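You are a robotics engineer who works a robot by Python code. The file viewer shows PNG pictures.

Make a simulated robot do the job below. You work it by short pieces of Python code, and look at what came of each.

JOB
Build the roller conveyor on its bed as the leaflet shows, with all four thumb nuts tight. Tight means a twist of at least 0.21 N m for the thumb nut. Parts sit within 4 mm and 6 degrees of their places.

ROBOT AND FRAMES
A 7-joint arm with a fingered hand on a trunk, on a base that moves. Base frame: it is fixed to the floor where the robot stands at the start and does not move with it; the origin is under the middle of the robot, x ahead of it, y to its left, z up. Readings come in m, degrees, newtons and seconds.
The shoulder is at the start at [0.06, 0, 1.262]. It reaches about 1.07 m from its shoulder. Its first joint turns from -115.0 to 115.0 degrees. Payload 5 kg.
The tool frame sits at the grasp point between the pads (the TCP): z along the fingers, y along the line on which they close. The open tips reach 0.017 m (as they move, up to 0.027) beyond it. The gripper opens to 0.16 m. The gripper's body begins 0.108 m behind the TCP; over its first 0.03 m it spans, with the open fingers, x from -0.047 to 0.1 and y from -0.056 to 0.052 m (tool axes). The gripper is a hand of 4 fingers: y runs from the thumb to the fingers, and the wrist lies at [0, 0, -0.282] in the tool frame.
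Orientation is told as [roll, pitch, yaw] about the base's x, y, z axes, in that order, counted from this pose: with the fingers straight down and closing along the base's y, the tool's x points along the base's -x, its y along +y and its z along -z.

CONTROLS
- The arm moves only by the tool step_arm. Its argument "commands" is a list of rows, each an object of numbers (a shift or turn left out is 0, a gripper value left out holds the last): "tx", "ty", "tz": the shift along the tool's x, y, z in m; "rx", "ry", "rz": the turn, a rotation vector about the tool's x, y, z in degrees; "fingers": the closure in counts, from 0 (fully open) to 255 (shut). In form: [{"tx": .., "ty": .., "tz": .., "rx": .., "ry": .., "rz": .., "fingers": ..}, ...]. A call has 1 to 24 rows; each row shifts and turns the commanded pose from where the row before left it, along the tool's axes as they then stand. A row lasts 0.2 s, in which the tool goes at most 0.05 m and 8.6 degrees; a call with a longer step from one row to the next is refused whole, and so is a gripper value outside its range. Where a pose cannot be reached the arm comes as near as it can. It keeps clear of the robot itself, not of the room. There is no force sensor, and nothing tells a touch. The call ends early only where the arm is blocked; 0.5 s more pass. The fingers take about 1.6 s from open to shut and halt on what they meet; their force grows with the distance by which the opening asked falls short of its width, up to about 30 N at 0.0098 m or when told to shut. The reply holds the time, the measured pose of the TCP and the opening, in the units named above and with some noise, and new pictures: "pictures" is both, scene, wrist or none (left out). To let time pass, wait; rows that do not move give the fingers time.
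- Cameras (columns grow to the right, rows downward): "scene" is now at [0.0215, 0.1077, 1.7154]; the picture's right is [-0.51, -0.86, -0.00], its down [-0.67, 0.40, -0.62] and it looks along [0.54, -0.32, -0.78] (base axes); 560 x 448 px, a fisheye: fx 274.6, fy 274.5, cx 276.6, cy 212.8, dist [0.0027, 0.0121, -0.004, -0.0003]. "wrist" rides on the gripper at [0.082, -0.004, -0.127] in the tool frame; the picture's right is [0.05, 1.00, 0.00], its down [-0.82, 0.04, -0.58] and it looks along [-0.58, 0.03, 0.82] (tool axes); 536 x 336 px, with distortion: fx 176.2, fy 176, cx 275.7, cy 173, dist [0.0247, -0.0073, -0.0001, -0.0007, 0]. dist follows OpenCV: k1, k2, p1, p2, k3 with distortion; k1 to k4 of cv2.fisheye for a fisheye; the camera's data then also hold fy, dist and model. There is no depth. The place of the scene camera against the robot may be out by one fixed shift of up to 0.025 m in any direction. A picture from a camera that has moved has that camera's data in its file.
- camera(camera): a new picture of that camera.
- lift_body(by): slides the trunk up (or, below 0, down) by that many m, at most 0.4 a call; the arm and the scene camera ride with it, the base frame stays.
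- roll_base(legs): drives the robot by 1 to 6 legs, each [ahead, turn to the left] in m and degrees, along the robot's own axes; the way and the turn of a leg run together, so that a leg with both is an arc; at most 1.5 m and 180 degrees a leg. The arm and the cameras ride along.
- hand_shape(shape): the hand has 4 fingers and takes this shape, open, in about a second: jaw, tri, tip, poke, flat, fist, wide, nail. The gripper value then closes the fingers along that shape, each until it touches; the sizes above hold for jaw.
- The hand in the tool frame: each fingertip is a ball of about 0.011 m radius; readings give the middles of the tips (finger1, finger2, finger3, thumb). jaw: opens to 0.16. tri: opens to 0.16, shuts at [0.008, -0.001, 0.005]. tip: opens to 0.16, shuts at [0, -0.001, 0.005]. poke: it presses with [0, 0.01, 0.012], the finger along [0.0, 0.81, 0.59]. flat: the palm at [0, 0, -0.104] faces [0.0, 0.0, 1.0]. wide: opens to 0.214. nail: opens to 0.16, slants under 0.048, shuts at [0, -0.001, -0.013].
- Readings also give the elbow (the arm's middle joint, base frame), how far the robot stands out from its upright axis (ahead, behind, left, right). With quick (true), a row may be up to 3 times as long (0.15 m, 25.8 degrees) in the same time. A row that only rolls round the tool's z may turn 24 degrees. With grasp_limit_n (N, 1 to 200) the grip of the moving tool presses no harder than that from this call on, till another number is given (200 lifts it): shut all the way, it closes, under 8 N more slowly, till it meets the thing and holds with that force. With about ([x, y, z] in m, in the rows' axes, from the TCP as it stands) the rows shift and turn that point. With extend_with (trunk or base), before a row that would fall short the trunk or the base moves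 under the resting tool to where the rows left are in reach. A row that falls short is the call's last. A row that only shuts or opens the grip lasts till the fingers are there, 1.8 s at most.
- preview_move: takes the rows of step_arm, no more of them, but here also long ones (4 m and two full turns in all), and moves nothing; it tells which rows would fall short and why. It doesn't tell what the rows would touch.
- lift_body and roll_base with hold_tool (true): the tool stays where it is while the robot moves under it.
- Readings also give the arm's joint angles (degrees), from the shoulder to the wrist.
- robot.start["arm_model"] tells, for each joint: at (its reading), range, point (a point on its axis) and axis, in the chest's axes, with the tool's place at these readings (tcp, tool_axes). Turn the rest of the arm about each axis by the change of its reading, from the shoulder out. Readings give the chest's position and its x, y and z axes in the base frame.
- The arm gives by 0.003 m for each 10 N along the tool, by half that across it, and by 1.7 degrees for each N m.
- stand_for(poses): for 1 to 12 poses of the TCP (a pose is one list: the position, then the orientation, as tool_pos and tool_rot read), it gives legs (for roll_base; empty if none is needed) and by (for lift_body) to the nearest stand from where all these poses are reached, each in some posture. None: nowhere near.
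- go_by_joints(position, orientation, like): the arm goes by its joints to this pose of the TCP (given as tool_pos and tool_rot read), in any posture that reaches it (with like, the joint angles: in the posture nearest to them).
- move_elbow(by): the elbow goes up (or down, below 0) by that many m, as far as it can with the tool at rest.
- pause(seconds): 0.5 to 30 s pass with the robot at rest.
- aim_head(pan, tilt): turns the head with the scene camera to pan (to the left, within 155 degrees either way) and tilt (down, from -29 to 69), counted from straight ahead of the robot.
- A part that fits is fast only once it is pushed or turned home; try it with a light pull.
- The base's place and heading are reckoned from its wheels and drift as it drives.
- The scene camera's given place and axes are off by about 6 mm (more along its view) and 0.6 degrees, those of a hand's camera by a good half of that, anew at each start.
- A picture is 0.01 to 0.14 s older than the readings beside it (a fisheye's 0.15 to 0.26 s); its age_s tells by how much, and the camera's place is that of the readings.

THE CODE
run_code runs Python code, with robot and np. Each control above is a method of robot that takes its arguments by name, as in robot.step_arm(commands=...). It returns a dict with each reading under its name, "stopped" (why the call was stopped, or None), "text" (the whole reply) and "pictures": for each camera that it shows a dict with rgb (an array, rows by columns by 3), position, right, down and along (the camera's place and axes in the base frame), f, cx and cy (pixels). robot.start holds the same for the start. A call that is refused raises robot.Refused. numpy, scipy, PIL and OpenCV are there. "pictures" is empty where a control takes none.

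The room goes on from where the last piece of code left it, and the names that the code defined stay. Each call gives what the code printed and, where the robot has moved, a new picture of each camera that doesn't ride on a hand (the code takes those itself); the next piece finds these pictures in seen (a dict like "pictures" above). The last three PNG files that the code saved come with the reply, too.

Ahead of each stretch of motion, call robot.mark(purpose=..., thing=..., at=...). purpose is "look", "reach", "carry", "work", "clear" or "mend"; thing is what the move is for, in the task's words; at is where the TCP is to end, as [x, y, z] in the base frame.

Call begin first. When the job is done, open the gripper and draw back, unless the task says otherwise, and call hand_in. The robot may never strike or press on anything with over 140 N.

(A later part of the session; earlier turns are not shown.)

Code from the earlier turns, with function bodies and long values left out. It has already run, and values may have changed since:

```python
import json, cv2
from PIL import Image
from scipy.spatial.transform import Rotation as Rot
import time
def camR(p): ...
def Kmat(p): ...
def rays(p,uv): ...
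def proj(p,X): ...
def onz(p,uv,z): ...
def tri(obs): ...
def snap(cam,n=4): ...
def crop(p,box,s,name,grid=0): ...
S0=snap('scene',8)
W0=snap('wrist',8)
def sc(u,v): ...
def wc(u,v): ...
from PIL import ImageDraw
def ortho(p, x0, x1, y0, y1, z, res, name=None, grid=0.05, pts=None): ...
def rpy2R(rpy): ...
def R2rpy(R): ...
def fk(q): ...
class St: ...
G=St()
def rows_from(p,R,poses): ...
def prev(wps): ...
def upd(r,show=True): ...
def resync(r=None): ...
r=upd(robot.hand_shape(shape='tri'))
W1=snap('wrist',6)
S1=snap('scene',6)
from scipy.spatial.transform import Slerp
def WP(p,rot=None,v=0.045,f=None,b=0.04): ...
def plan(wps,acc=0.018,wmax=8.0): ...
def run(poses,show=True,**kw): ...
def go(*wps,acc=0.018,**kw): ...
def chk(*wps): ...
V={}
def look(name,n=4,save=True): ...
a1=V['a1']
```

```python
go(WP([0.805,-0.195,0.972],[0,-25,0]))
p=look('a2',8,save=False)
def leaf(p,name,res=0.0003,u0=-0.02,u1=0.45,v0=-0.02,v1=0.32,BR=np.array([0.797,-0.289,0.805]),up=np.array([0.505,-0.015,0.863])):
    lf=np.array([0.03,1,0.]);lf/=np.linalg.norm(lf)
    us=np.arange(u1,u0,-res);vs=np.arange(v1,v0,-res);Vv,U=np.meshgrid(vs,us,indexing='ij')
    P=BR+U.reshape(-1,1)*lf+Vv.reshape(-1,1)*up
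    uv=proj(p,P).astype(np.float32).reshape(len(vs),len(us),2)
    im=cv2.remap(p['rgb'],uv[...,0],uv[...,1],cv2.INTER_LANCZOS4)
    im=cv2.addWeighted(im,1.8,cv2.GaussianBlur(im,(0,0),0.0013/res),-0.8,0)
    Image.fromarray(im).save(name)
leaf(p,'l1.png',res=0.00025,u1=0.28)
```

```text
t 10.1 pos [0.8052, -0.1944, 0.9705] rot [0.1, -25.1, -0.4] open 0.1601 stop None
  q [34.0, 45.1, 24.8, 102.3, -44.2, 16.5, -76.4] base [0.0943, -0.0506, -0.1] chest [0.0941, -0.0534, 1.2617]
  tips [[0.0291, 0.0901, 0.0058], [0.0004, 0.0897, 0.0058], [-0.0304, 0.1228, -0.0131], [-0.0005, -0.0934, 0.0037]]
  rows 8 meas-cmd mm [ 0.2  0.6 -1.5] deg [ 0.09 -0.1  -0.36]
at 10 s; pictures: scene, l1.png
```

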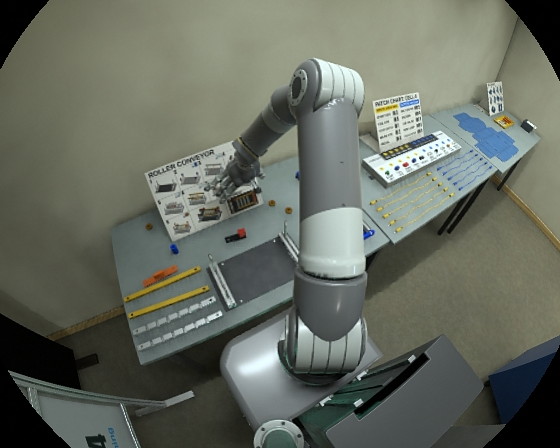

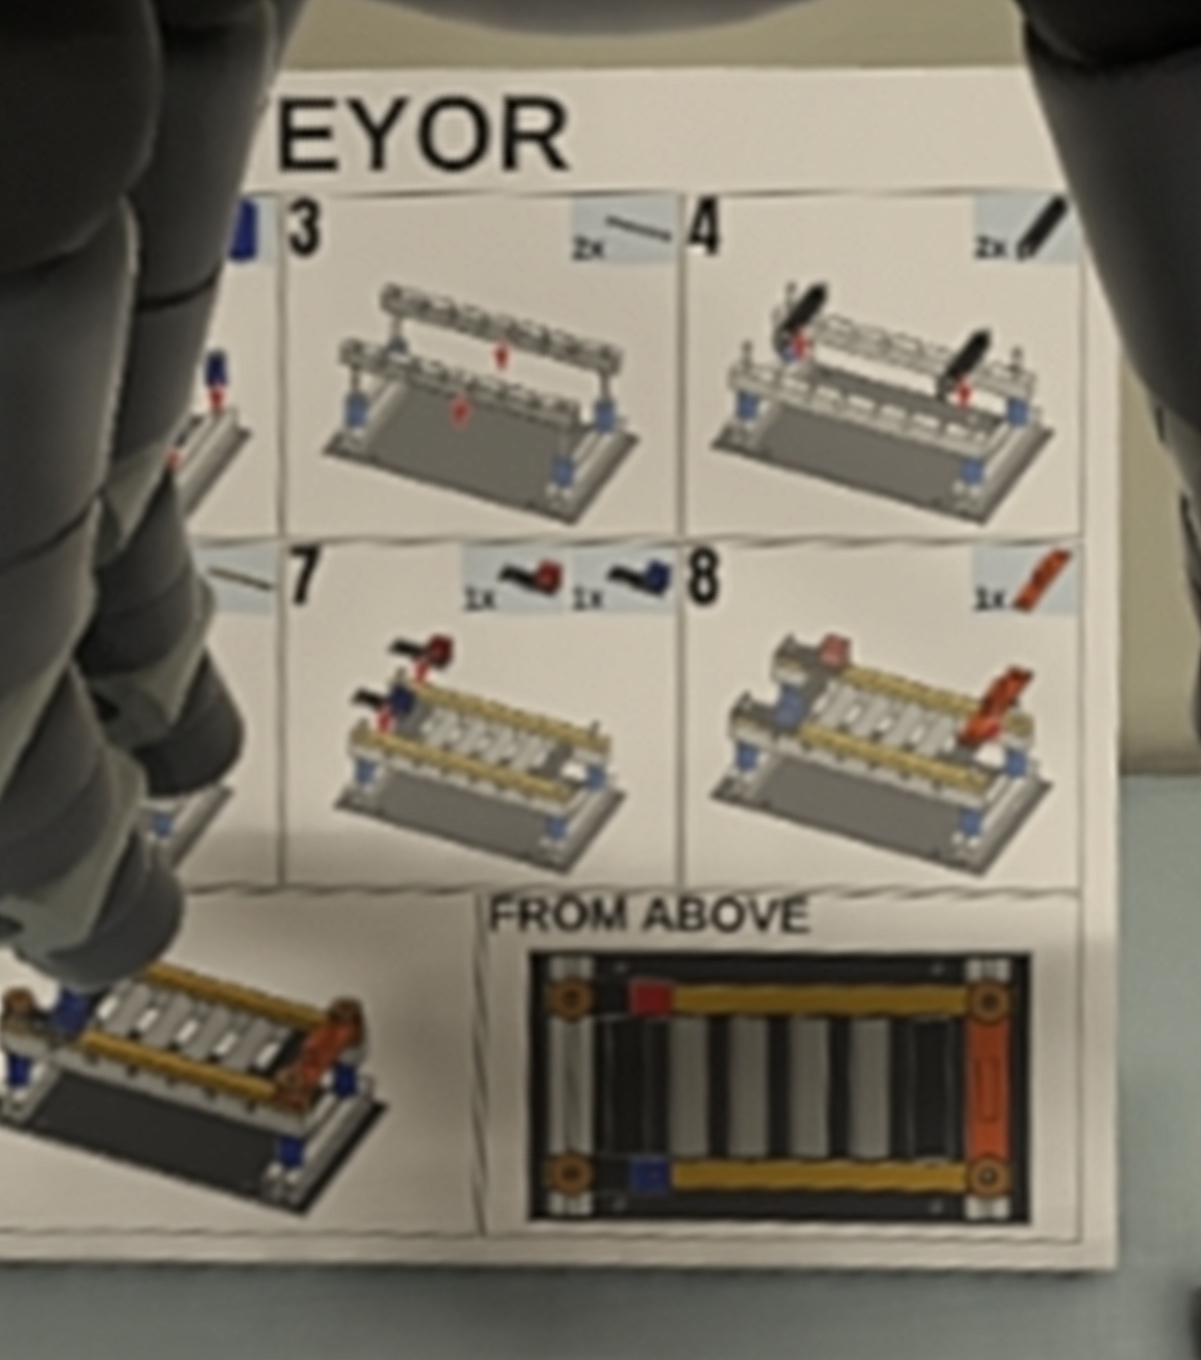

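```python
go(WP([0.81,0.005,0.972],[0,-25,0]))
p=look('a3',8,save=False)
leaf(p,'l2.png',res=0.00025,u0=0.16,u1=0.46)
crop(p,(0,0,536,336),2,'w0.png')
leaf(V['a2'],'l1.png',res=0.000125,u0=0.0,u1=0.17,v0=-0.01,v1=0.10)
```

```text
t 11.9 pos [0.8092, 0.0057, 0.9706] rot [-0.1, -25.2, -0.3] open 0.1601 stop None
  q [0.1, 41.4, 8.1, 104.5, -43.1, 13.7, -51.0] base [0.0943, -0.0506, -0.1] chest [0.0944, -0.0533, 1.2617]
  tips [[0.0291, 0.0901, 0.0058], [0.0004, 0.0897, 0.0058], [-0.0304, 0.1228, -0.0131], [-0.0005, -0.0934, 0.0037]]
  rows 7 meas-cmd mm [-0.8  0.7 -1.4] deg [-0.09 -0.2  -0.34]
at 12 s; pictures: scene, l2.png, w0.png, l1.png
```

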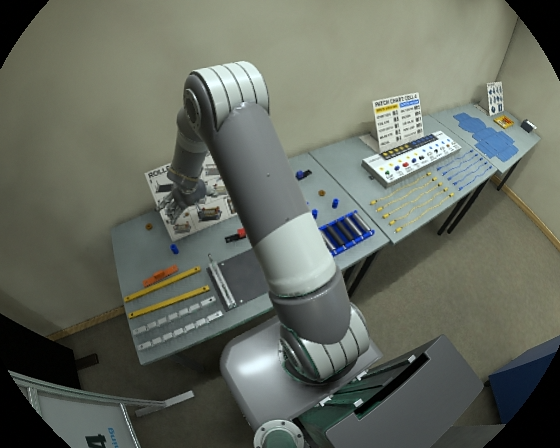

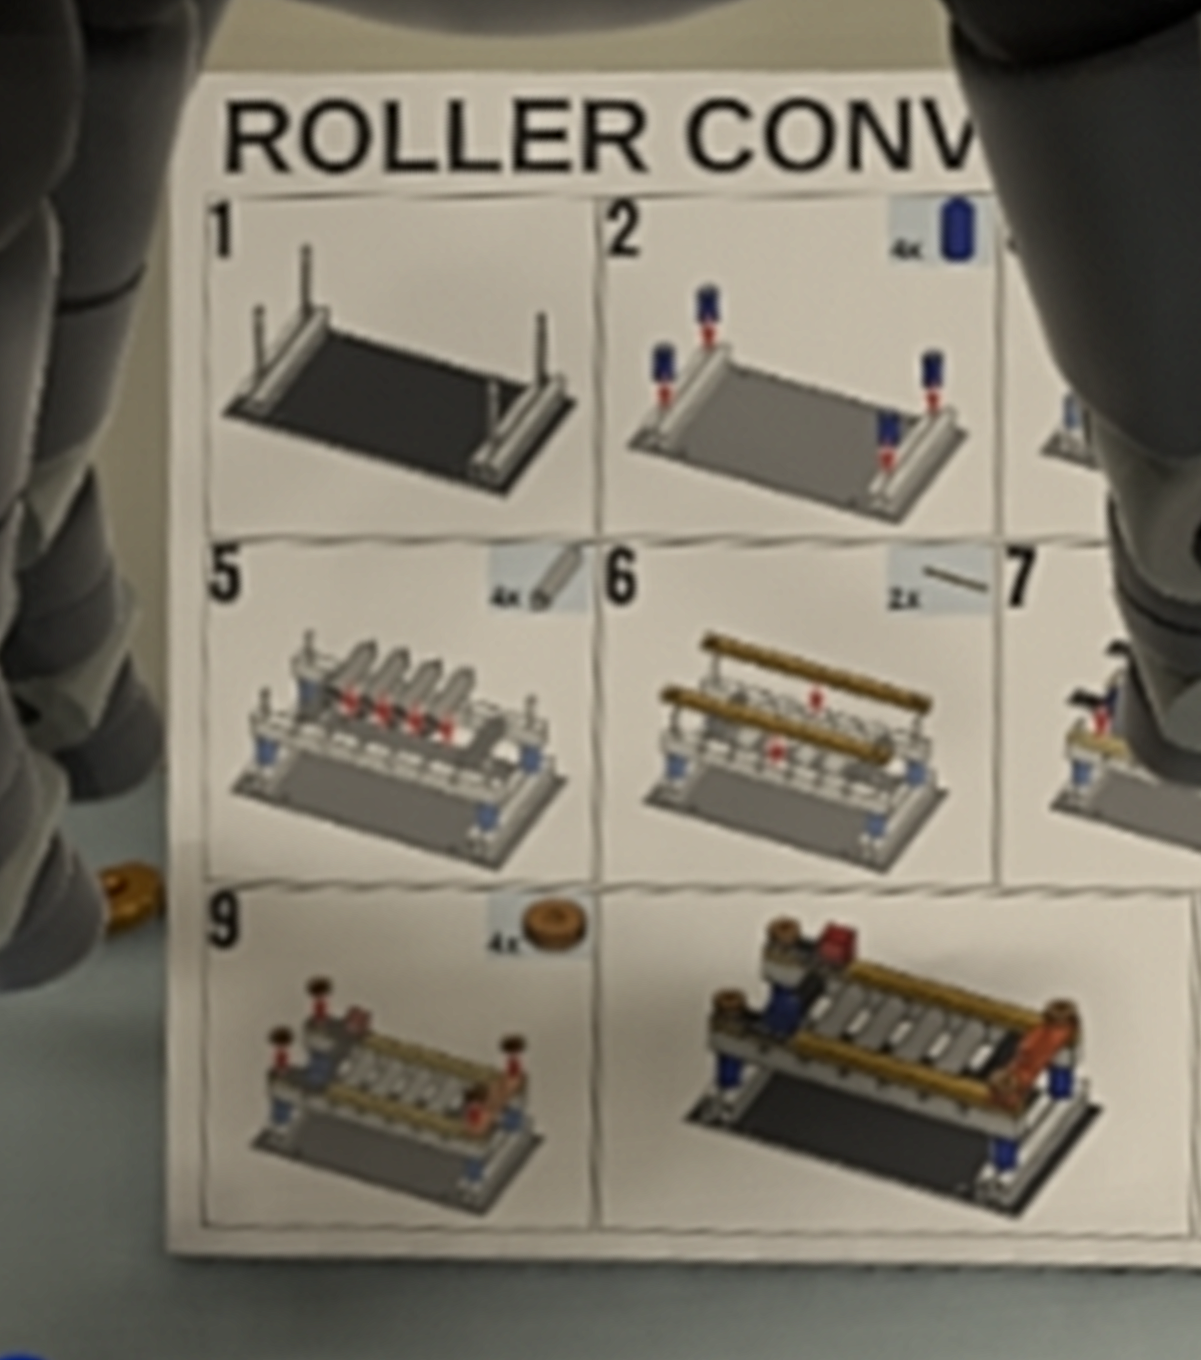

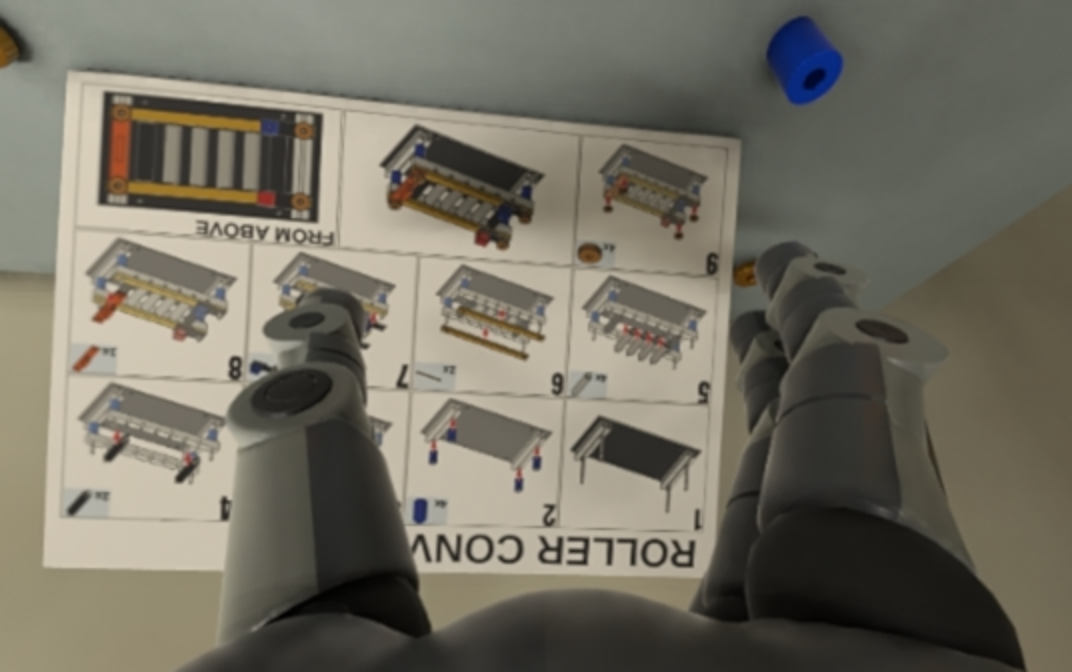

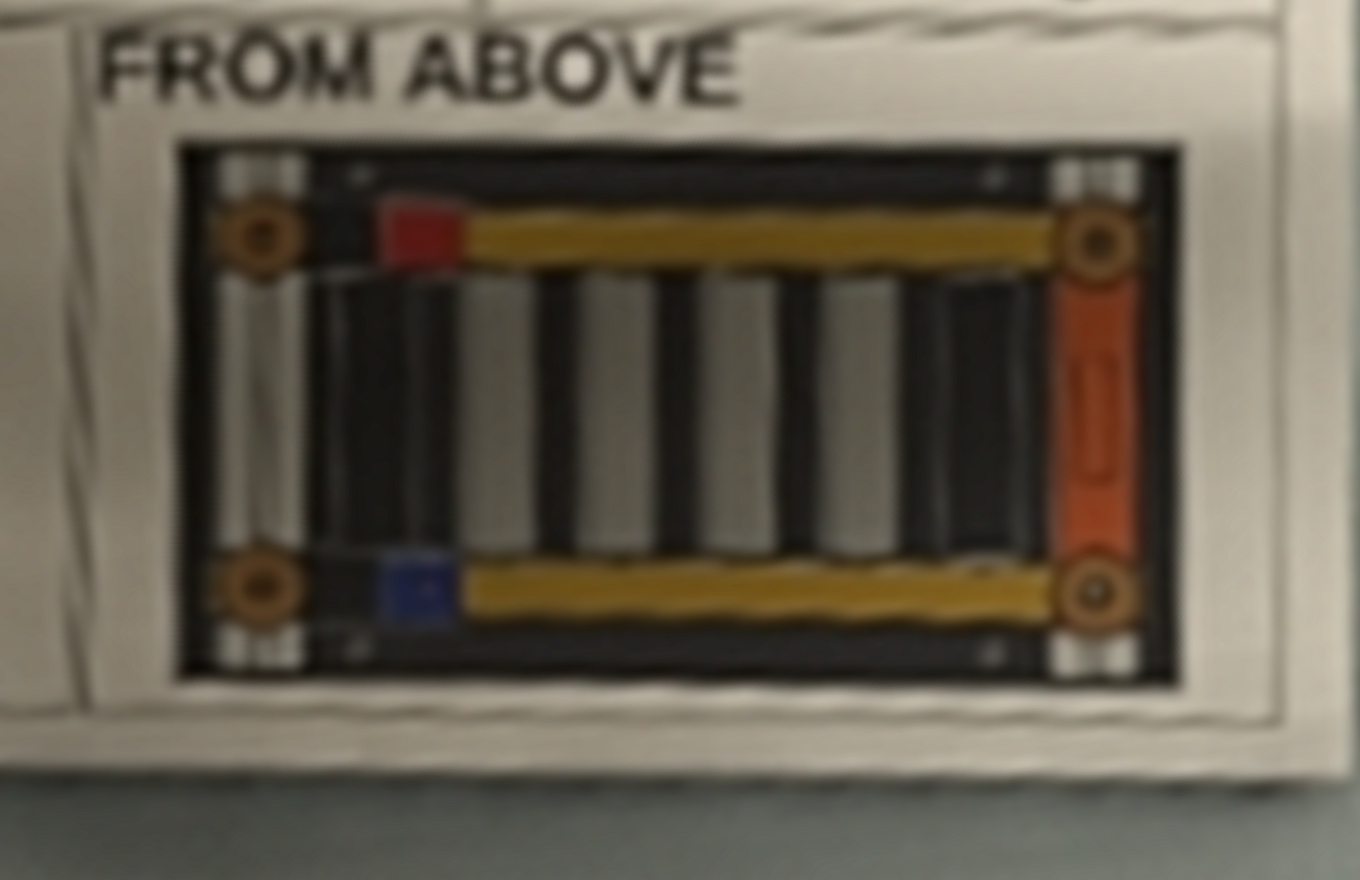

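```python
print([robot.camera(camera='wrist')['pictures']['wrist']['position'] for i in range(3)])
print(onz(V['a3'],[wc(815,77)],0.838), onz(S1,[(174,247)],0.838))
c=onz(V['a3'],[wc(815,77)],0.838)[0]
robot.mark(purpose='reach',thing='spacer',at=[c[0],c[1],0.83])
go(WP([c[0]+0.004,c[1],0.905],[0,0,0],f=160))
p=look('a4')
print(G.last['text'])
```

```text
[array([0.6806, 0.0029, 1.0513]), array([0.6806, 0.0029, 1.0513]), array([0.6806, 0.0029, 1.0513])]
[[0.7659 0.1363 0.838 ]] [[0.776  0.1252 0.838 ]]
t 13.5 pos [0.7689, 0.1377, 0.9038] rot [0.0, 0.2, 0.1] open 0.0852 stop None
  q [-3.0, 58.9, 22.3, 79.7, -40.9, 54.5, -70.7] base [0.0943, -0.0506, -0.1] chest [0.0943, -0.0534, 1.2614]
  tips [[0.0297, 0.0458, 0.0063], [-0.0009, 0.0461, 0.0064], [-0.0304, 0.1223, -0.0121], [0.0002, -0.0609, 0.0042]]
  rows 6 meas-cmd mm [-1.   1.4 -1.2] deg [-0.   0.2  0.1]
clock: 13.5
tool_pos: [0.7689, 0.1377, 0.9038]
tool_rot: [0.0, 0.2, 0.1]
opening: 0.0852
shape: tri
fingertips: [[0.0297, 0.0458, 0.0063], [-0.0009, 0.0461, 0.0064], [-0.0304, 0.1223, -0.0121], [0.0002, -0.0609, 0.0042]]
joint angles: [-3.0, 58.9, 22.3, 79.7, -40.9, 54.5, -70.7]
elbow: [0.5045, -0.0186, 1.4312]
joints allow a turn about the tool's z of: [310.0, -110.0]
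trunk travel left (down, up): [-0.871, 0.119]
robot x, y, heading: [0.0943, -0.0506, -0.1]
stands out: [0.737, 0.302, 0.345, 0.345]
chest position: [0.0943, -0.0534, 1.2614]
chest axes: [[1.0, -0.0011, -0.0001], [0.0011, 1.0, 0.0], [0.0001, 0.0, 1.0]]
head pan, tilt: [-30.9, 51.4]
at 14 s; pictures: scene, w_a4.png
```

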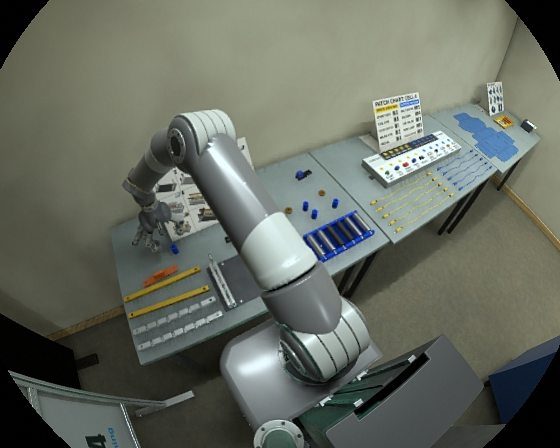

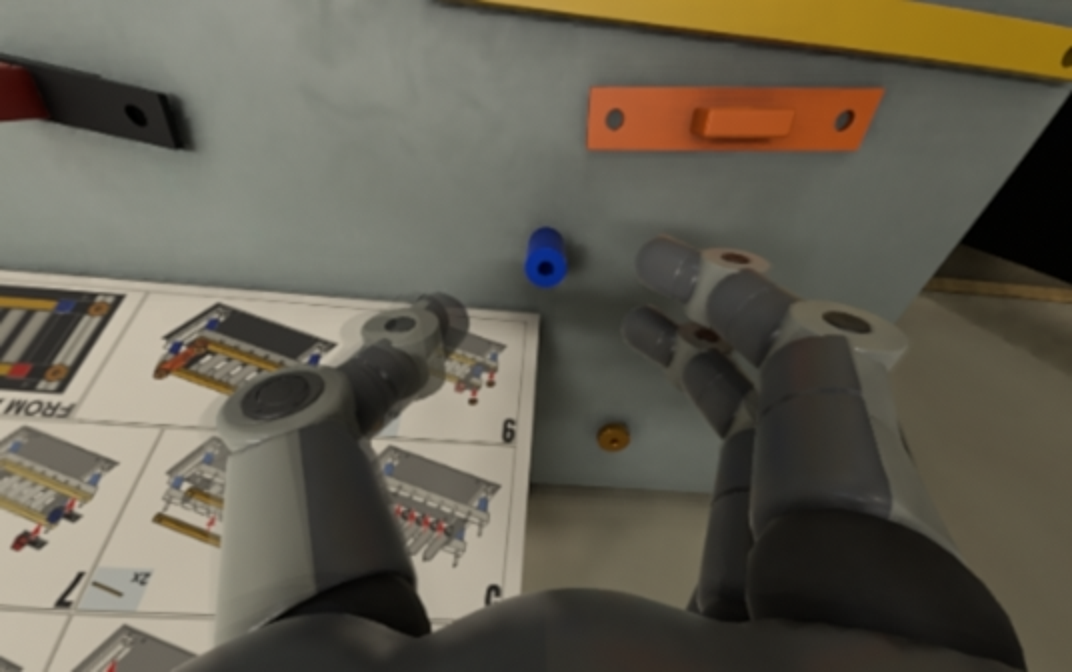

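```python
def look(name,n=4,save=True,wait=0.9):
    time.sleep(wait)
    p=snap('wrist',n); p['tp']=np.array(G.last['tool_pos']); p['tR']=rpy2R(G.last['tool_rot']); p['cp']=G.p.copy(); p['cR']=G.R.copy(); p['tips']=np.array(G.last['fingertips']); V[name]=p
    if save: crop(p,(0,0,536,336),2,'w_%s.png'%name)
    return p
p=look('a4',6,save=False)
W0['tp']=np.array(robot.start['tool_pos']);W0['tR']=rpy2R(robot.start['tool_rot']);V['w0']=W0
for k,p in V.items():
    print(k,p['tR'].T@(p['position']-p['tp']), np.degrees(Rot.from_matrix(p['tR'].T@camR(p)).as_rotvec()))
crop(V['a4'],(190,90,400,230),6,'w0.png')
r=robot.preview_move(commands=[{}]); print(r.keys())
```

```text
w1 [ 0.0816 -0.0024 -0.1275] [-28.1101 -26.7288  83.9224]
a1 [ 0.082  -0.0015 -0.1276] [-27.846  -26.7575  84.1221]
a2 [ 0.0822 -0.003  -0.1283] [-28.105  -26.5531  83.8182]
a3 [ 0.082  -0.0037 -0.1278] [-28.0967 -26.5542  84.0627]
a4 [ 0.0817 -0.0039 -0.1283] [-28.2274 -26.8475  84.0135]
w0 [ 0.0824 -0.0031 -0.1276] [-28.0942 -26.7432  84.1092]
dict_keys(['stopped', 'text', 'every row is in reach', 'fingertips at the last pose, as now bent (base frame)', 'pictures'])
at 14 s; pictures: scene, w0.png
```

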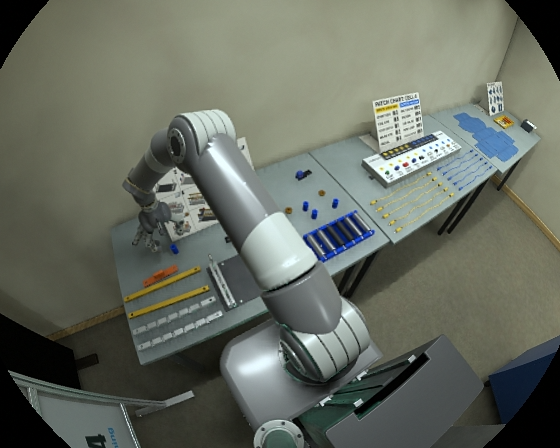

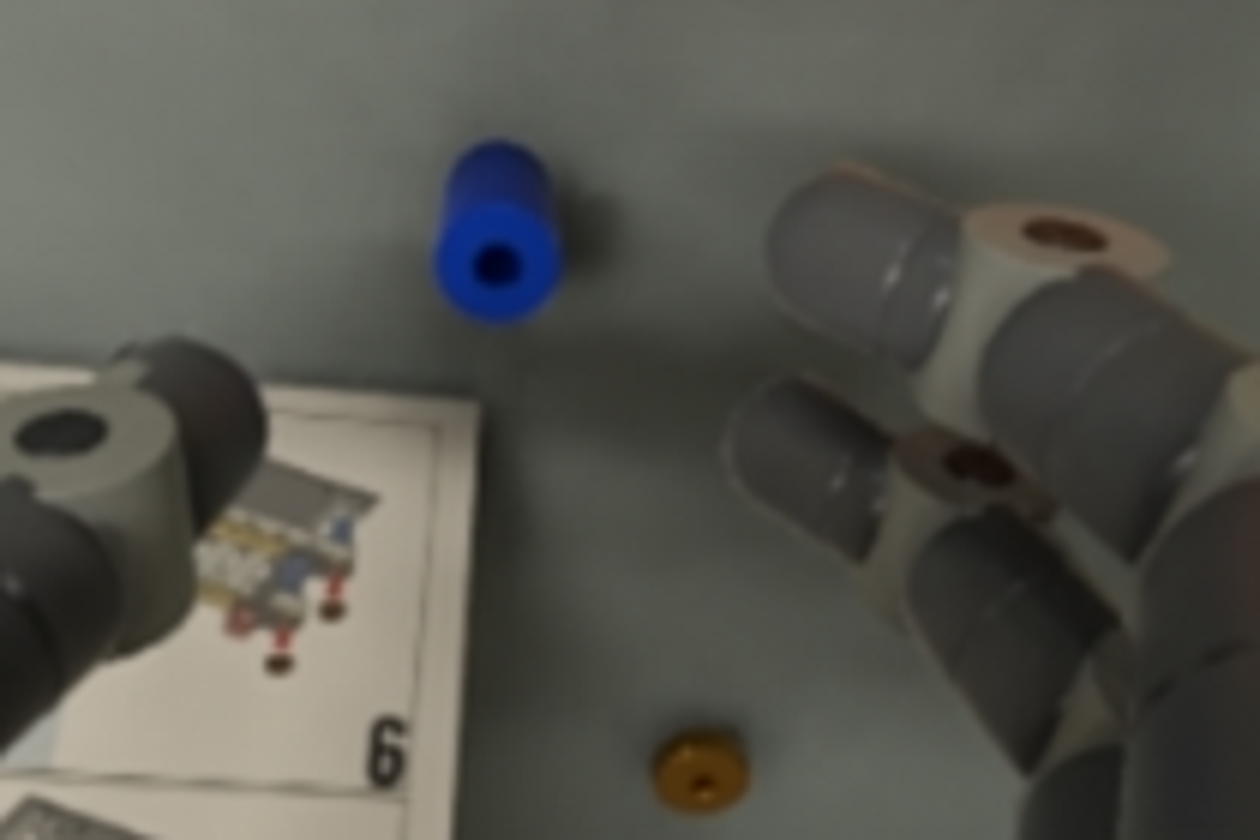

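```python
from scipy.optimize import least_squares
BR=np.array([0.797,-0.289,0.805]);UP=np.array([0.505,-0.015,0.863]);LF=np.array([0.03,1,0.]);LF/=np.linalg.norm(LF)
def rect(p,O,U,Vv,nu,nv,res):
    a,b=np.meshgrid(np.arange(nu),np.arange(nv)); P=O+a.reshape(-1,1)*res*U+b.reshape(-1,1)*res*Vv
    uv=proj(p,P).astype(np.float32).reshape(nv,nu,2)
    return cv2.remap(p['rgb'],uv[...,0],uv[...,1],cv2.INTER_CUBIC),uv
handmask=np.zeros((336,536),np.uint8)
cv2.fillPoly(handmask,[np.array(x) for x in [[(80,336),(105,190),(125,150),(170,135),(240,140),(240,190),(195,225),(220,305),(260,288),(340,290),(350,230),(305,180),(305,115),(400,110),(445,135),(480,175),(520,336)]]],255)
res=0.001;O=BR-0.01*LF-0.01*UP
Rm={}
for k in ['a1','a2','a3','a4']:
    im,uv=rect(V[k],O,LF,UP,450,320,res); g=cv2.cvtColor(im,cv2.COLOR_RGB2GRAY).astype(np.float32)
    g=cv2.GaussianBlur(g,(0,0),1.0); g=g/(cv2.GaussianBlur(g,(0,0),10)+1)
    m=cv2.remap(255-handmask,uv[...,0],uv[...,1],cv2.INTER_NEAREST)
    Rm[k]=(g,uv,cv2.erode(m,np.ones((25,25),np.uint8)))
obs=[];X0=[]
def sub(c):
    y,x=np.unravel_index(c.argmax(),c.shape)
    if not(0<y<c.shape[0]-1 and 0<x<c.shape[1]-1): return None
    A=[];b=[]
    for dy in(-1,0,1):
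        for dx in(-1,0,1): A.append([dx*dx,dy*dy,dx*dy,dx,dy,1]);b.append(c[y+dy,x+dx])
    k=np.linalg.lstsq(np.array(A,float),np.array(b),rcond=None)[0]; d=np.linalg.solve([[2*k[0],k[2]],[k[2],2*k[1]]],-k[3:5])
    return x+d[0],y+d[1],c.max()
for ref in ['a2','a3']:
    g,uv,m=Rm[ref]; mm=m.copy(); mm[:,:24]=0;mm[:,-26:]=0;mm[:24]=0;mm[-26:]=0
    if ref=='a2': mm[:,225:]=0
    else: mm[:,:225]=0
    for (x,y) in cv2.goodFeaturesToTrack(g,70,0.03,14,mask=mm).reshape(-1,2).astype(int):
        o=[(ref,proj(V[ref],O+x*res*LF+y*res*UP)[0])]
        for k in Rm:
            if k==ref or not Rm[k][2][y,x]: continue
            c=cv2.matchTemplate(Rm[k][0][y-22:y+23,x-22:x+23],g[y-11:y+12,x-11:x+12],cv2.TM_CCOEFF_NORMED); s=sub(c)
            if s and s[2]>0.85: o.append((k,proj(V[k],O+(x+s[0]-11)*res*LF+(y+s[1]-11)*res*UP)[0]))
        if len(o)>1: obs.append(o);X0.append(O+x*res*LF+y*res*UP)
from collections import Counter
print(len(obs),Counter(k for o in obs for k,_ in o))
def corr(p,d,e=None):
    # d: mount error (camera frame), e: per-view error (base frame, about the camera)
    R=camR(p); q=dict(p); pos=p['position']+R@d[:3]; R=R@Rot.from_rotvec(d[3:6]).as_matrix()
    if e is not None: pos=pos+e[:3]; R=Rot.from_rotvec(e[3:6]).as_matrix()@R
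    q['position']=pos;q['right'],q['down'],q['along']=R.T; return q
def tri_all(Q,obs):
    # linear triangulation of all tracks, returns points and pixel residuals
    n=len(obs);A=np.zeros((n,3,3));b=np.zeros((n,3));by={}
    for i,o in enumerate(obs):
        for k,uv in o: by.setdefault(k,[]).append((i,uv))
    for it in range(2):
        A[:]=0;b[:]=0
        for k,l in by.items():
            ii=np.array([x[0] for x in l]);d=rays(Q[k],[x[1] for x in l]);M=np.eye(3)-d[:,:,None]*d[:,None,:]
            if it: M=M/(np.linalg.norm(X[ii]-Q[k]['position'],axis=1)**2)[:,None,None]
            np.add.at(A,ii,M);np.add.at(b,ii,M@Q[k]['position'])
        X=np.linalg.solve(A,b[...,None])[...,0]
    r=np.concatenate([(proj(Q[k],X[[x[0] for x in l]])-np.array([x[1] for x in l])).ravel() for k,l in by.items()])
    return X,r
def BA(obs,sp=0.0005,sr=0.1,spx=0.2,extra=None,d0=None):
    ks=sorted({k for o in obs for k,_ in o})
    def f(x):
        Q={k:corr(V[k],x[:6],x[6+6*i:12+6*i]) for i,k in enumerate(ks)}
        X,r=tri_all(Q,obs); r=r/spx; r=r/np.sqrt(np.sqrt(1+(r/2)**2))
        out=[r,x[:3]/0.004,x[3:6]/np.radians(0.5),(x[6:].reshape(-1,6)/np.r_[[sp]*3,[np.radians(sr)]*3]).ravel()]
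        if extra: out.append(extra(x,Q,X))
        return np.concatenate(out)
    x0=np.zeros(6+6*len(ks)); 
    if d0 is not None: x0[:6]=d0
    s=least_squares(f,x0,x_scale=0.001,max_nfev=25); x=s.x
    Q={k:corr(V[k],x[:6],x[6+6*i:12+6*i]) for i,k in enumerate(ks)}; X,r=tri_all(Q,obs)
    C=np.linalg.inv(s.jac.T@s.jac)
    print('mount mm',x[:3]*1e3,'+-',np.sqrt(np.diag(C))[:3]*1e3,'deg',np.degrees(x[3:6]),'+-',np.degrees(np.sqrt(np.diag(C))[3:6]),'rms px',r.std(),'med',np.median(abs(r)))
    for i,k in enumerate(ks): print('  ',k,np.round(x[6+6*i:9+6*i]*1e3,2),np.round(np.degrees(x[9+6*i:12+6*i]),2))
    return x,Q,X
print('none',tri_all(V,obs)[1].std())
x,Q,X=BA(obs,sp=1e-5,sr=0.001)
x,Q,X=BA(obs)
```

```text
68 Counter({'a2': 68, 'a3': 47, 'a1': 43, 'a4': 10})
none 0.4182944805840514
mount mm [-1.6779 -3.0353  5.5174] +- [3.959  0.39   0.2993] deg [-0.5706  0.2947 -0.0719] +- [0.0415 0.0266 0.0227] rms px 0.13813527374097787 med 0.05272715404491635
   a1 [-0.  0.  0.] [ 0. -0.  0.]
   a2 [ 0. -0. -0.] [ 0. -0. -0.]
   a3 [-0.  0.  0.] [-0.  0.  0.]
   a4 [ 0.  0. -0.] [0. 0. 0.]
mount mm [ 0.066  -1.8145  3.5428] +- [3.9947 1.8132 1.9732] deg [-0.3464  0.1792  0.0118] +- [0.2883 0.1235 0.1782] rms px 0.1126440558073801 med 0.02108693815094398
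   a1 [0.11 0.16 0.02] [ 0.02 -0.02  0.05]
   a2 [-0.05 -0.28 -0.1 ] [ 0.05 -0.02 -0.05]
   a3 [0.14 0.07 0.14] [-0.09 -0.    0.02]
   a4 [-0.2   0.05 -0.06] [ 0.03  0.03 -0.04]
at 14 s; pictures: none, as the robot has not moved
```

```python
r=upd(robot.pause(seconds=0.5)); V['a4']['tips']=np.array(r['fingertips'])
CAMP=np.array([0.082,-0.0035,-0.1275]); CAMR=Rot.from_rotvec(np.radians([-28.08,-26.69,84.01])).as_matrix()
def toolcam(p,d):
    q=dict(p); q['position']=CAMP.copy(); q['right'],q['down'],q['along']=CAMR.T; return corr(q,d)
def circ(c,r,n=(0,0,1),N=48):
    n=np.array(n,float);n/=np.linalg.norm(n);a=np.cross(n,[1,0,0] if abs(n[0])<0.9 else [0,1,0]);a/=np.linalg.norm(a);b=np.cross(n,a);t=np.linspace(0,2*np.pi,N+1)[:,None]
    return np.array(c)+r*(np.cos(t)*a+np.sin(t)*b)
def ball(p,c,r):
    v=np.array(c)-p['position'];D=np.linalg.norm(v); return circ(c-v*(r/D)**2,r*np.sqrt(1-(r/D)**2),v)
def over(p,box,s,name,curves=(),gain=1.0,dots=True):
    im=p['rgb']
    if gain!=1: im=np.clip(255*(im/255.)**(1/gain),0,255).astype(np.uint8)
    I=Image.fromarray(im).crop(box);I=I.resize((I.width*s,I.height*s),Image.BICUBIC);d=ImageDraw.Draw(I)
    for uv,col in curves:
        w=(np.array(uv).reshape(-1,2)+0.5-np.array(box[:2]))*s-0.5
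        if dots or len(w)==1:
            for u,v in w: d.ellipse([u-1,v-1,u+1,v+1],fill=col)
        else: d.line([tuple(a) for a in w],fill=col)
    if name: I.save(name)
    return I
D=np.r_[0,-0.0025,0.0045,np.radians([-0.5,0.25,-0.04])]
for k,nm,box in [('a4','w0.png',(180,100,380,200)),('a1','w1.png',(130,105,430,195))]:
    p=V[k];cv=[]
    for d,col in [(np.zeros(6),(255,0,0)),(D,(0,255,0))]:
        q=toolcam(p,d)
        cv+=[(proj(q,ball(q,t,0.011)),col) for t in p['tips']]
    over(p,box,7 if k=='a4' else 5,nm,cv,gain=1.5)
```

```text
t 14.4 pos [0.7691, 0.1377, 0.9039] rot [0.0, 0.1, 0.1] open 0.0609 stop None
  q [-2.9, 58.8, 22.3, 79.9, -40.9, 54.4, -70.7] base [0.0943, -0.0506, -0.1] chest [0.0944, -0.0533, 1.2614]
  tips [[0.0294, 0.0391, 0.0059], [-0.0006, 0.0401, 0.0063], [-0.0299, 0.124, -0.0137], [-0.0003, -0.043, 0.0044]]
at 14 s; pictures: scene, w0.png, w1.png
```

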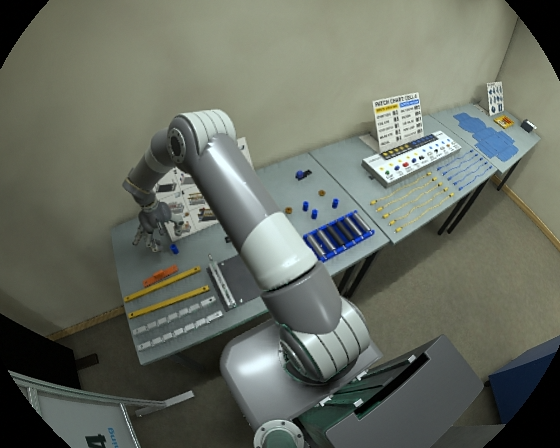

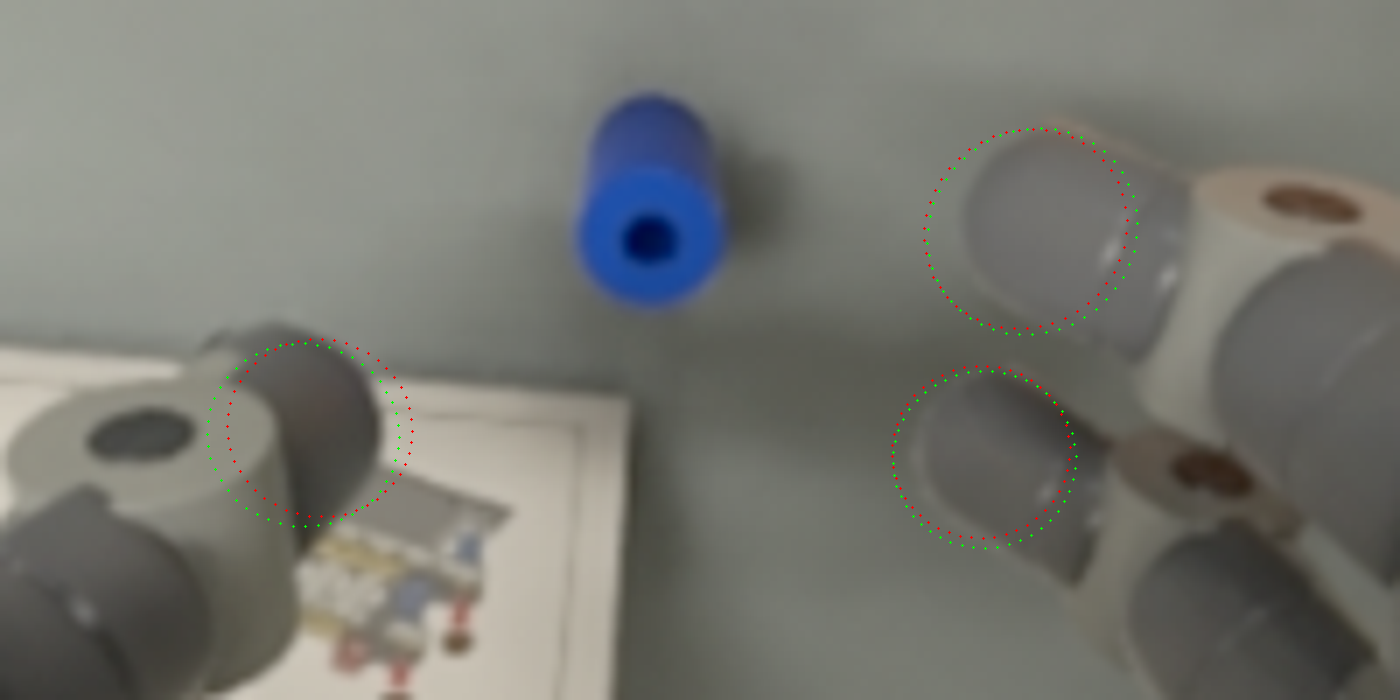

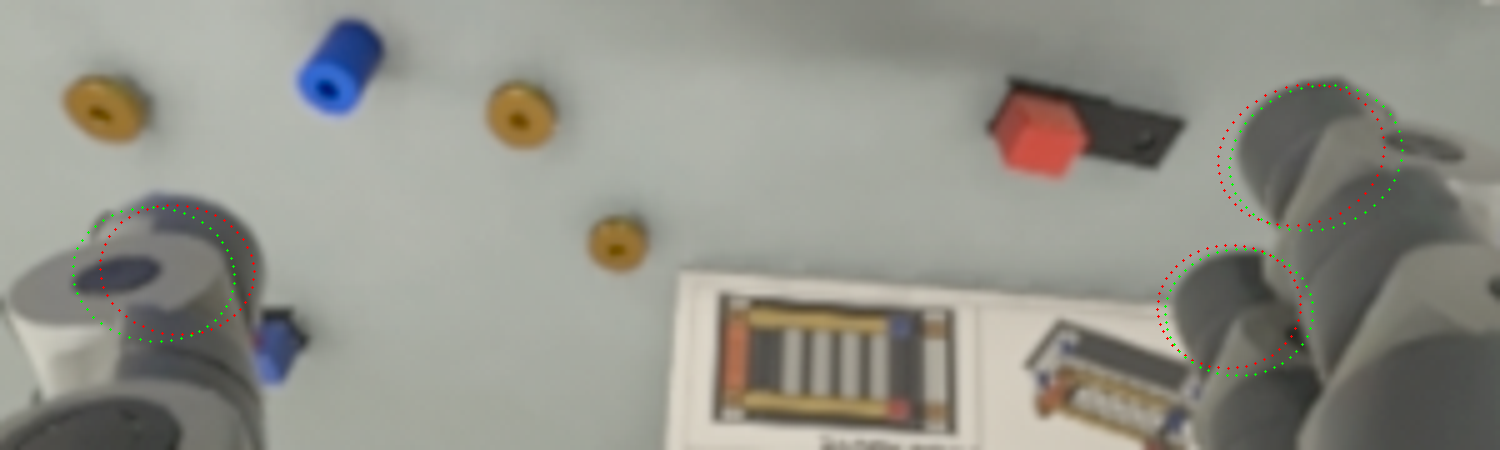

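```python
def score(rgb,kind):
    a=rgb.astype(np.float32)+8; R,Gc,B=a[...,0],a[...,1],a[...,2]
    if kind=='blue': return B-R
    if kind=='gold': return R-B
    if kind=='yellow': return (R+Gc)/2-B
    if kind=='red': return R-Gc
    if kind=='dark': return -(R+Gc+B)/3
    if kind=='light': return (R+Gc+B)/3
def contour(p,uv,kind,rad=25,thr=None,up=4,frac=0.5):
    u,v=int(round(uv[0])),int(round(uv[1])); x0,y0=max(0,u-rad),max(0,v-rad)
    s=score(p['rgb'],kind)[y0:v+rad+1,x0:u+rad+1]; s=cv2.resize(s,None,fx=up,fy=up,interpolation=cv2.INTER_CUBIC)
    if thr is None:
        bg=np.median(np.r_[s[0],s[-1],s[:,0],s[:,-1]]); m=s>bg+0.3*(s.max()-bg); thr=bg+frac*(np.percentile(s[m],35)-bg)
    cs,_=cv2.findContours((s>thr).astype(np.uint8),cv2.RETR_EXTERNAL,cv2.CHAIN_APPROX_NONE)
    c0=((uv[0]-x0+.5)*up-.5,(uv[1]-y0+.5)*up-.5)
    c=max(cs,key=lambda c:cv2.pointPolygonTest(c,c0,True)).reshape(-1,2)
    return (c+.5)/up-.5+[x0,y0]
def blob(p,uv,kind='dark',rad=5,frac=0.5,up=8):
    u,v=int(round(uv[0])),int(round(uv[1])); x0,y0=max(0,u-rad),max(0,v-rad)
    s=(score(p['rgb'],kind) if isinstance(kind,str) else kind(p['rgb'].astype(np.float32)))[y0:v+rad+1,x0:u+rad+1]; s=cv2.resize(s,None,fx=up,fy=up,interpolation=cv2.INTER_CUBIC)
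    c0=np.array([(uv[0]-x0+.5)*up-.5,(uv[1]-y0+.5)*up-.5]); yy,xx=np.mgrid[:s.shape[0],:s.shape[1]]; rr=np.hypot(xx-c0[0],yy-c0[1])
    bg=np.median(s[(rr>(rad-1)*up)&(rr<rad*up)]); inn=np.where(rr<max(1.5,rad*0.4)*up,s,-1e9); pk=inn.max(); iy,ix=np.unravel_index(inn.argmax(),s.shape)
    n,l=cv2.connectedComponents(((s>bg+frac*(pk-bg))&(rr<rad*up)).astype(np.uint8)); m=l==l[iy,ix]
    return np.array([(xx[m].mean()+.5)/up-.5+x0,(yy[m].mean()+.5)/up-.5+y0]), np.sqrt(m.sum()/np.pi)/up
def hull(uv): return cv2.convexHull(np.array(uv,np.float32))[:,0,:].astype(float) if False else np.array(uv)[cv2.convexHull(np.array(uv,np.float32),returnPoints=False).ravel()]
def sdist(H,pts):
    e=np.roll(H,-1,0)-H; L=np.linalg.norm(e,axis=1); k=L>1e-9; H=H[k];e=e[k]/L[k,None]; n=np.c_[e[:,1],-e[:,0]]
    if ((H.mean(0)-H)*n).sum()>0: n=-n
    return (pts@n.T-(H*n).sum(1)).max(1)
def cylsil(q,c,r,h,n=(0,0,1)):
    n=np.array(n,float);n/=np.linalg.norm(n); return hull(proj(q,np.r_[circ(c,r,n),circ(np.array(c)-h*n,r,n)]))
C=lambda k: corr(V[k],D)
nb=lambda a:-a[...,2]
cs={k:contour(V[k],uv,'blue',rad=30) for k,uv in [('a3',(402,30)),('a4',(273,128))]}
hs={'a3':blob(V['a3'],wc(815,77),nb,rad=9),'a4':blob(V['a4'],(272.5,134),nb,rad=7)}
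print(hs)
def f(x): return np.concatenate([sdist(cylsil(C(k),x[:3],x[3],x[4]),c)*0.2 for k,c in cs.items()]+[(proj(C(k),x[:3])[0]-h[0])*2 for k,h in hs.items()])
s=least_squares(f,[0.766,0.136,0.838,0.012,0.04],x_scale=0.001); print(s.x,s.fun.std()/0.2)
q=C('a4'); print('hole r',hs['a4'][1]/176*np.linalg.norm(s.x[:3]-q['position']))
```

```text
{'a3': (array([406.5722,  38.9713]), np.float64(4.754992019235404)), 'a4': (array([272.3575, 133.7923]), np.float64(3.55428243221036))}
[0.7693 0.1348 0.8384 0.0116 0.0379] 0.607251141012185
hole r 0.004151245744051158
at 14 s; pictures: none, as the robot has not moved
```

```python
def grip(f,lim=None,show=True,extra=0):
    kw={} if lim is None else dict(grasp_limit_n=lim)
    r=robot.step_arm(commands=[{'fingers':f}]+[{}]*extra,**kw); G.f=f
    if r['stopped']: print('!!',r['text'])
    return upd(r,show)
go(WP([0.7715,0.1345,0.832],[0,0,0],f=178,v=0.03))
grip(255,10)
p=look('a5',save=False); over(p,(170,80,390,240),6,'w0.png',gain=1.4)
```

```text
t 15.7 pos [0.7704, 0.1357, 0.8309] rot [0.0, 0.1, 0.1] open 0.0478 stop None
  q [-4.1, 66.7, 20.4, 76.2, -41.4, 49.2, -68.6] base [0.0943, -0.0506, -0.1] chest [0.0943, -0.0532, 1.2614]
  tips [[0.0301, 0.0349, 0.0058], [-0.0001, 0.0351, 0.0059], [-0.0299, 0.124, -0.0137], [-0.0002, -0.0376, 0.0038]]
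  rows 4 meas-cmd mm [-1.1  1.2 -1.1] deg [-0.   0.1  0.1]
t 17.4 pos [0.7705, 0.1357, 0.8307] rot [0.0, 0.1, 0.1] open 0.0173 stop None
  q [-4.1, 66.7, 20.4, 76.2, -41.3, 49.1, -68.6] base [0.0943, -0.0506, -0.1] chest [0.0943, -0.0533, 1.2614]
  tips [[0.0297, 0.012, 0.006], [0.0007, 0.0207, 0.006], [-0.0304, 0.1231, -0.0133], [0.0003, -0.0236, 0.0041]]
at 17 s; pictures: scene, w0.png
```

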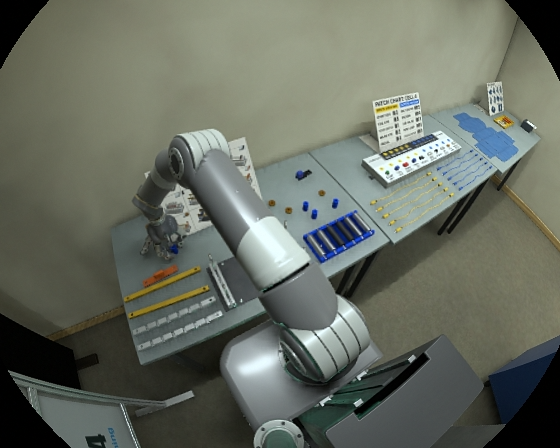

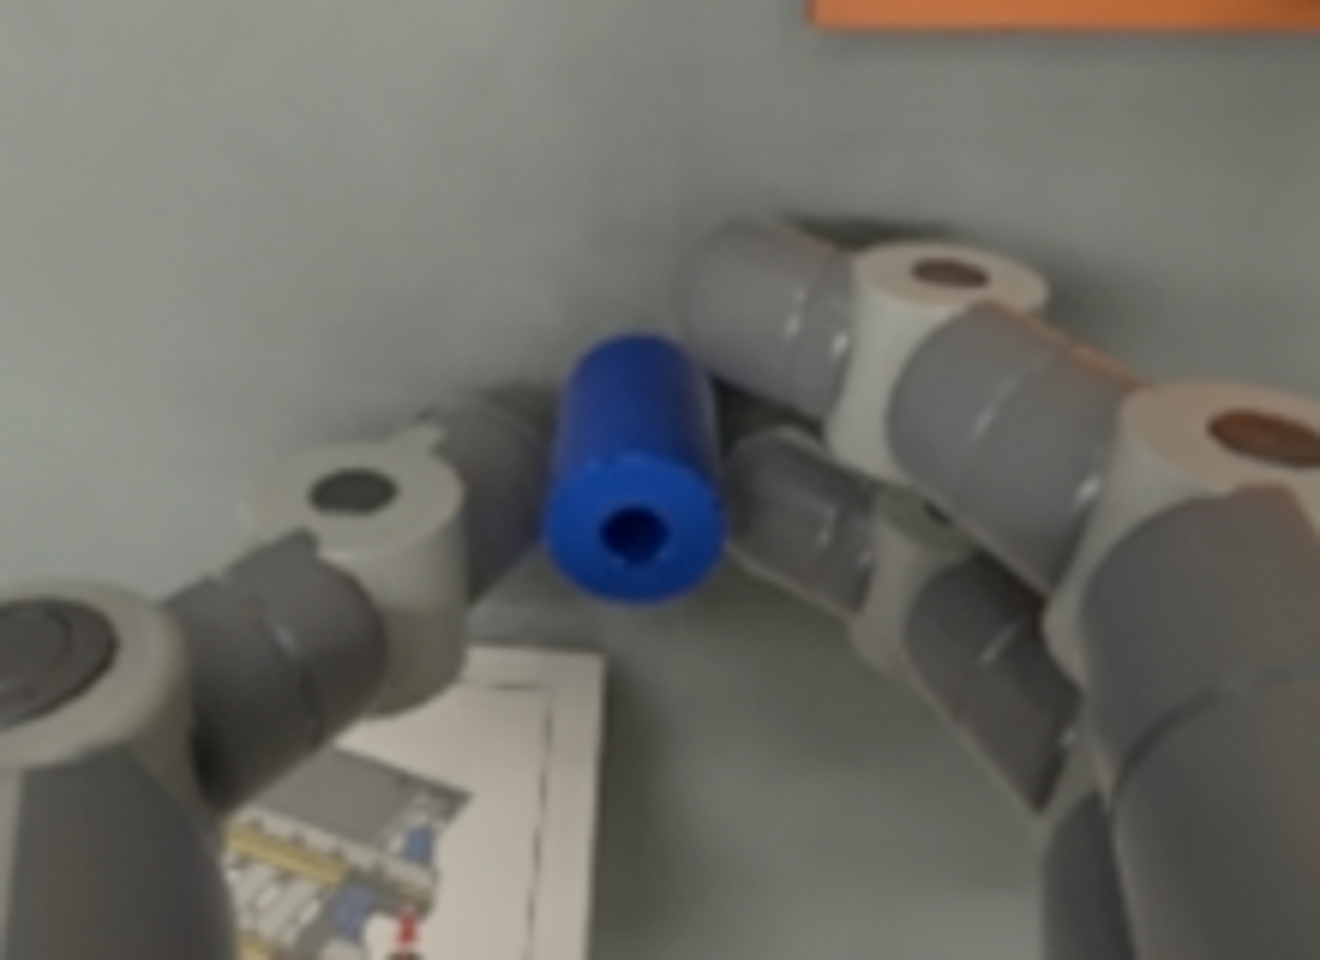

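```python
def fitsp(k,uvb,uvh,x0,r=0.0116,h=0.039,tilt=True,free=False):
    c=contour(V[k],uvb,'blue',rad=36); hh=blob(V[k],uvh,nb,rad=10); q=C(k)
    def f(x):
        n=np.array([x[3],x[4],1.]); rr,h2=(x[5],x[6]) if free else (r,h)
        return np.r_[sdist(cylsil(q,x[:3],rr,h2,n),c)*0.2,(proj(q,x[:3])[0]-hh[0])*2,(x[2]-x0[2])/0.005,x[3:5]/(0.3 if tilt else 1e-4)]
    s=least_squares(f,np.r_[x0,0,0,[r,h] if free else []],x_scale=0.001,loss='soft_l1',f_scale=0.1)
    return s.x,hh,c
x,hh,c=fitsp('a5',(276,160),(275.5,168.5),[0.7693,0.1348,0.8384],tilt=False,free=True); print(x,hh)
x,hh,c=fitsp('a5',(276,160),(275.5,168.5),[0.7693,0.1348,0.8384]); print(x,hh)
I=Image.new('RGB',(1440,960))
for i,(k,u,v) in enumerate([('a1',282,88),('a1',480,108),('w1',345,180),('w1',364,135),('w1',492,145),('w0',322,205)]):
    I.paste(over(V[k],(u-24,v-24,u+24,v+24),10,None,gain=1.2),(480*(i%3),480*(i//3)))
I.save('w0.png')
```

```text
[ 0.7672  0.1363  0.8384 -0.      0.      0.0113  0.0369] (array([275.1845, 168.5768]), np.float64(4.7113841882559075))
[ 0.7678  0.1365  0.837  -0.0416  0.0149] (array([275.1845, 168.5768]), np.float64(4.7113841882559075))
at 17 s; pictures: w0.png
```

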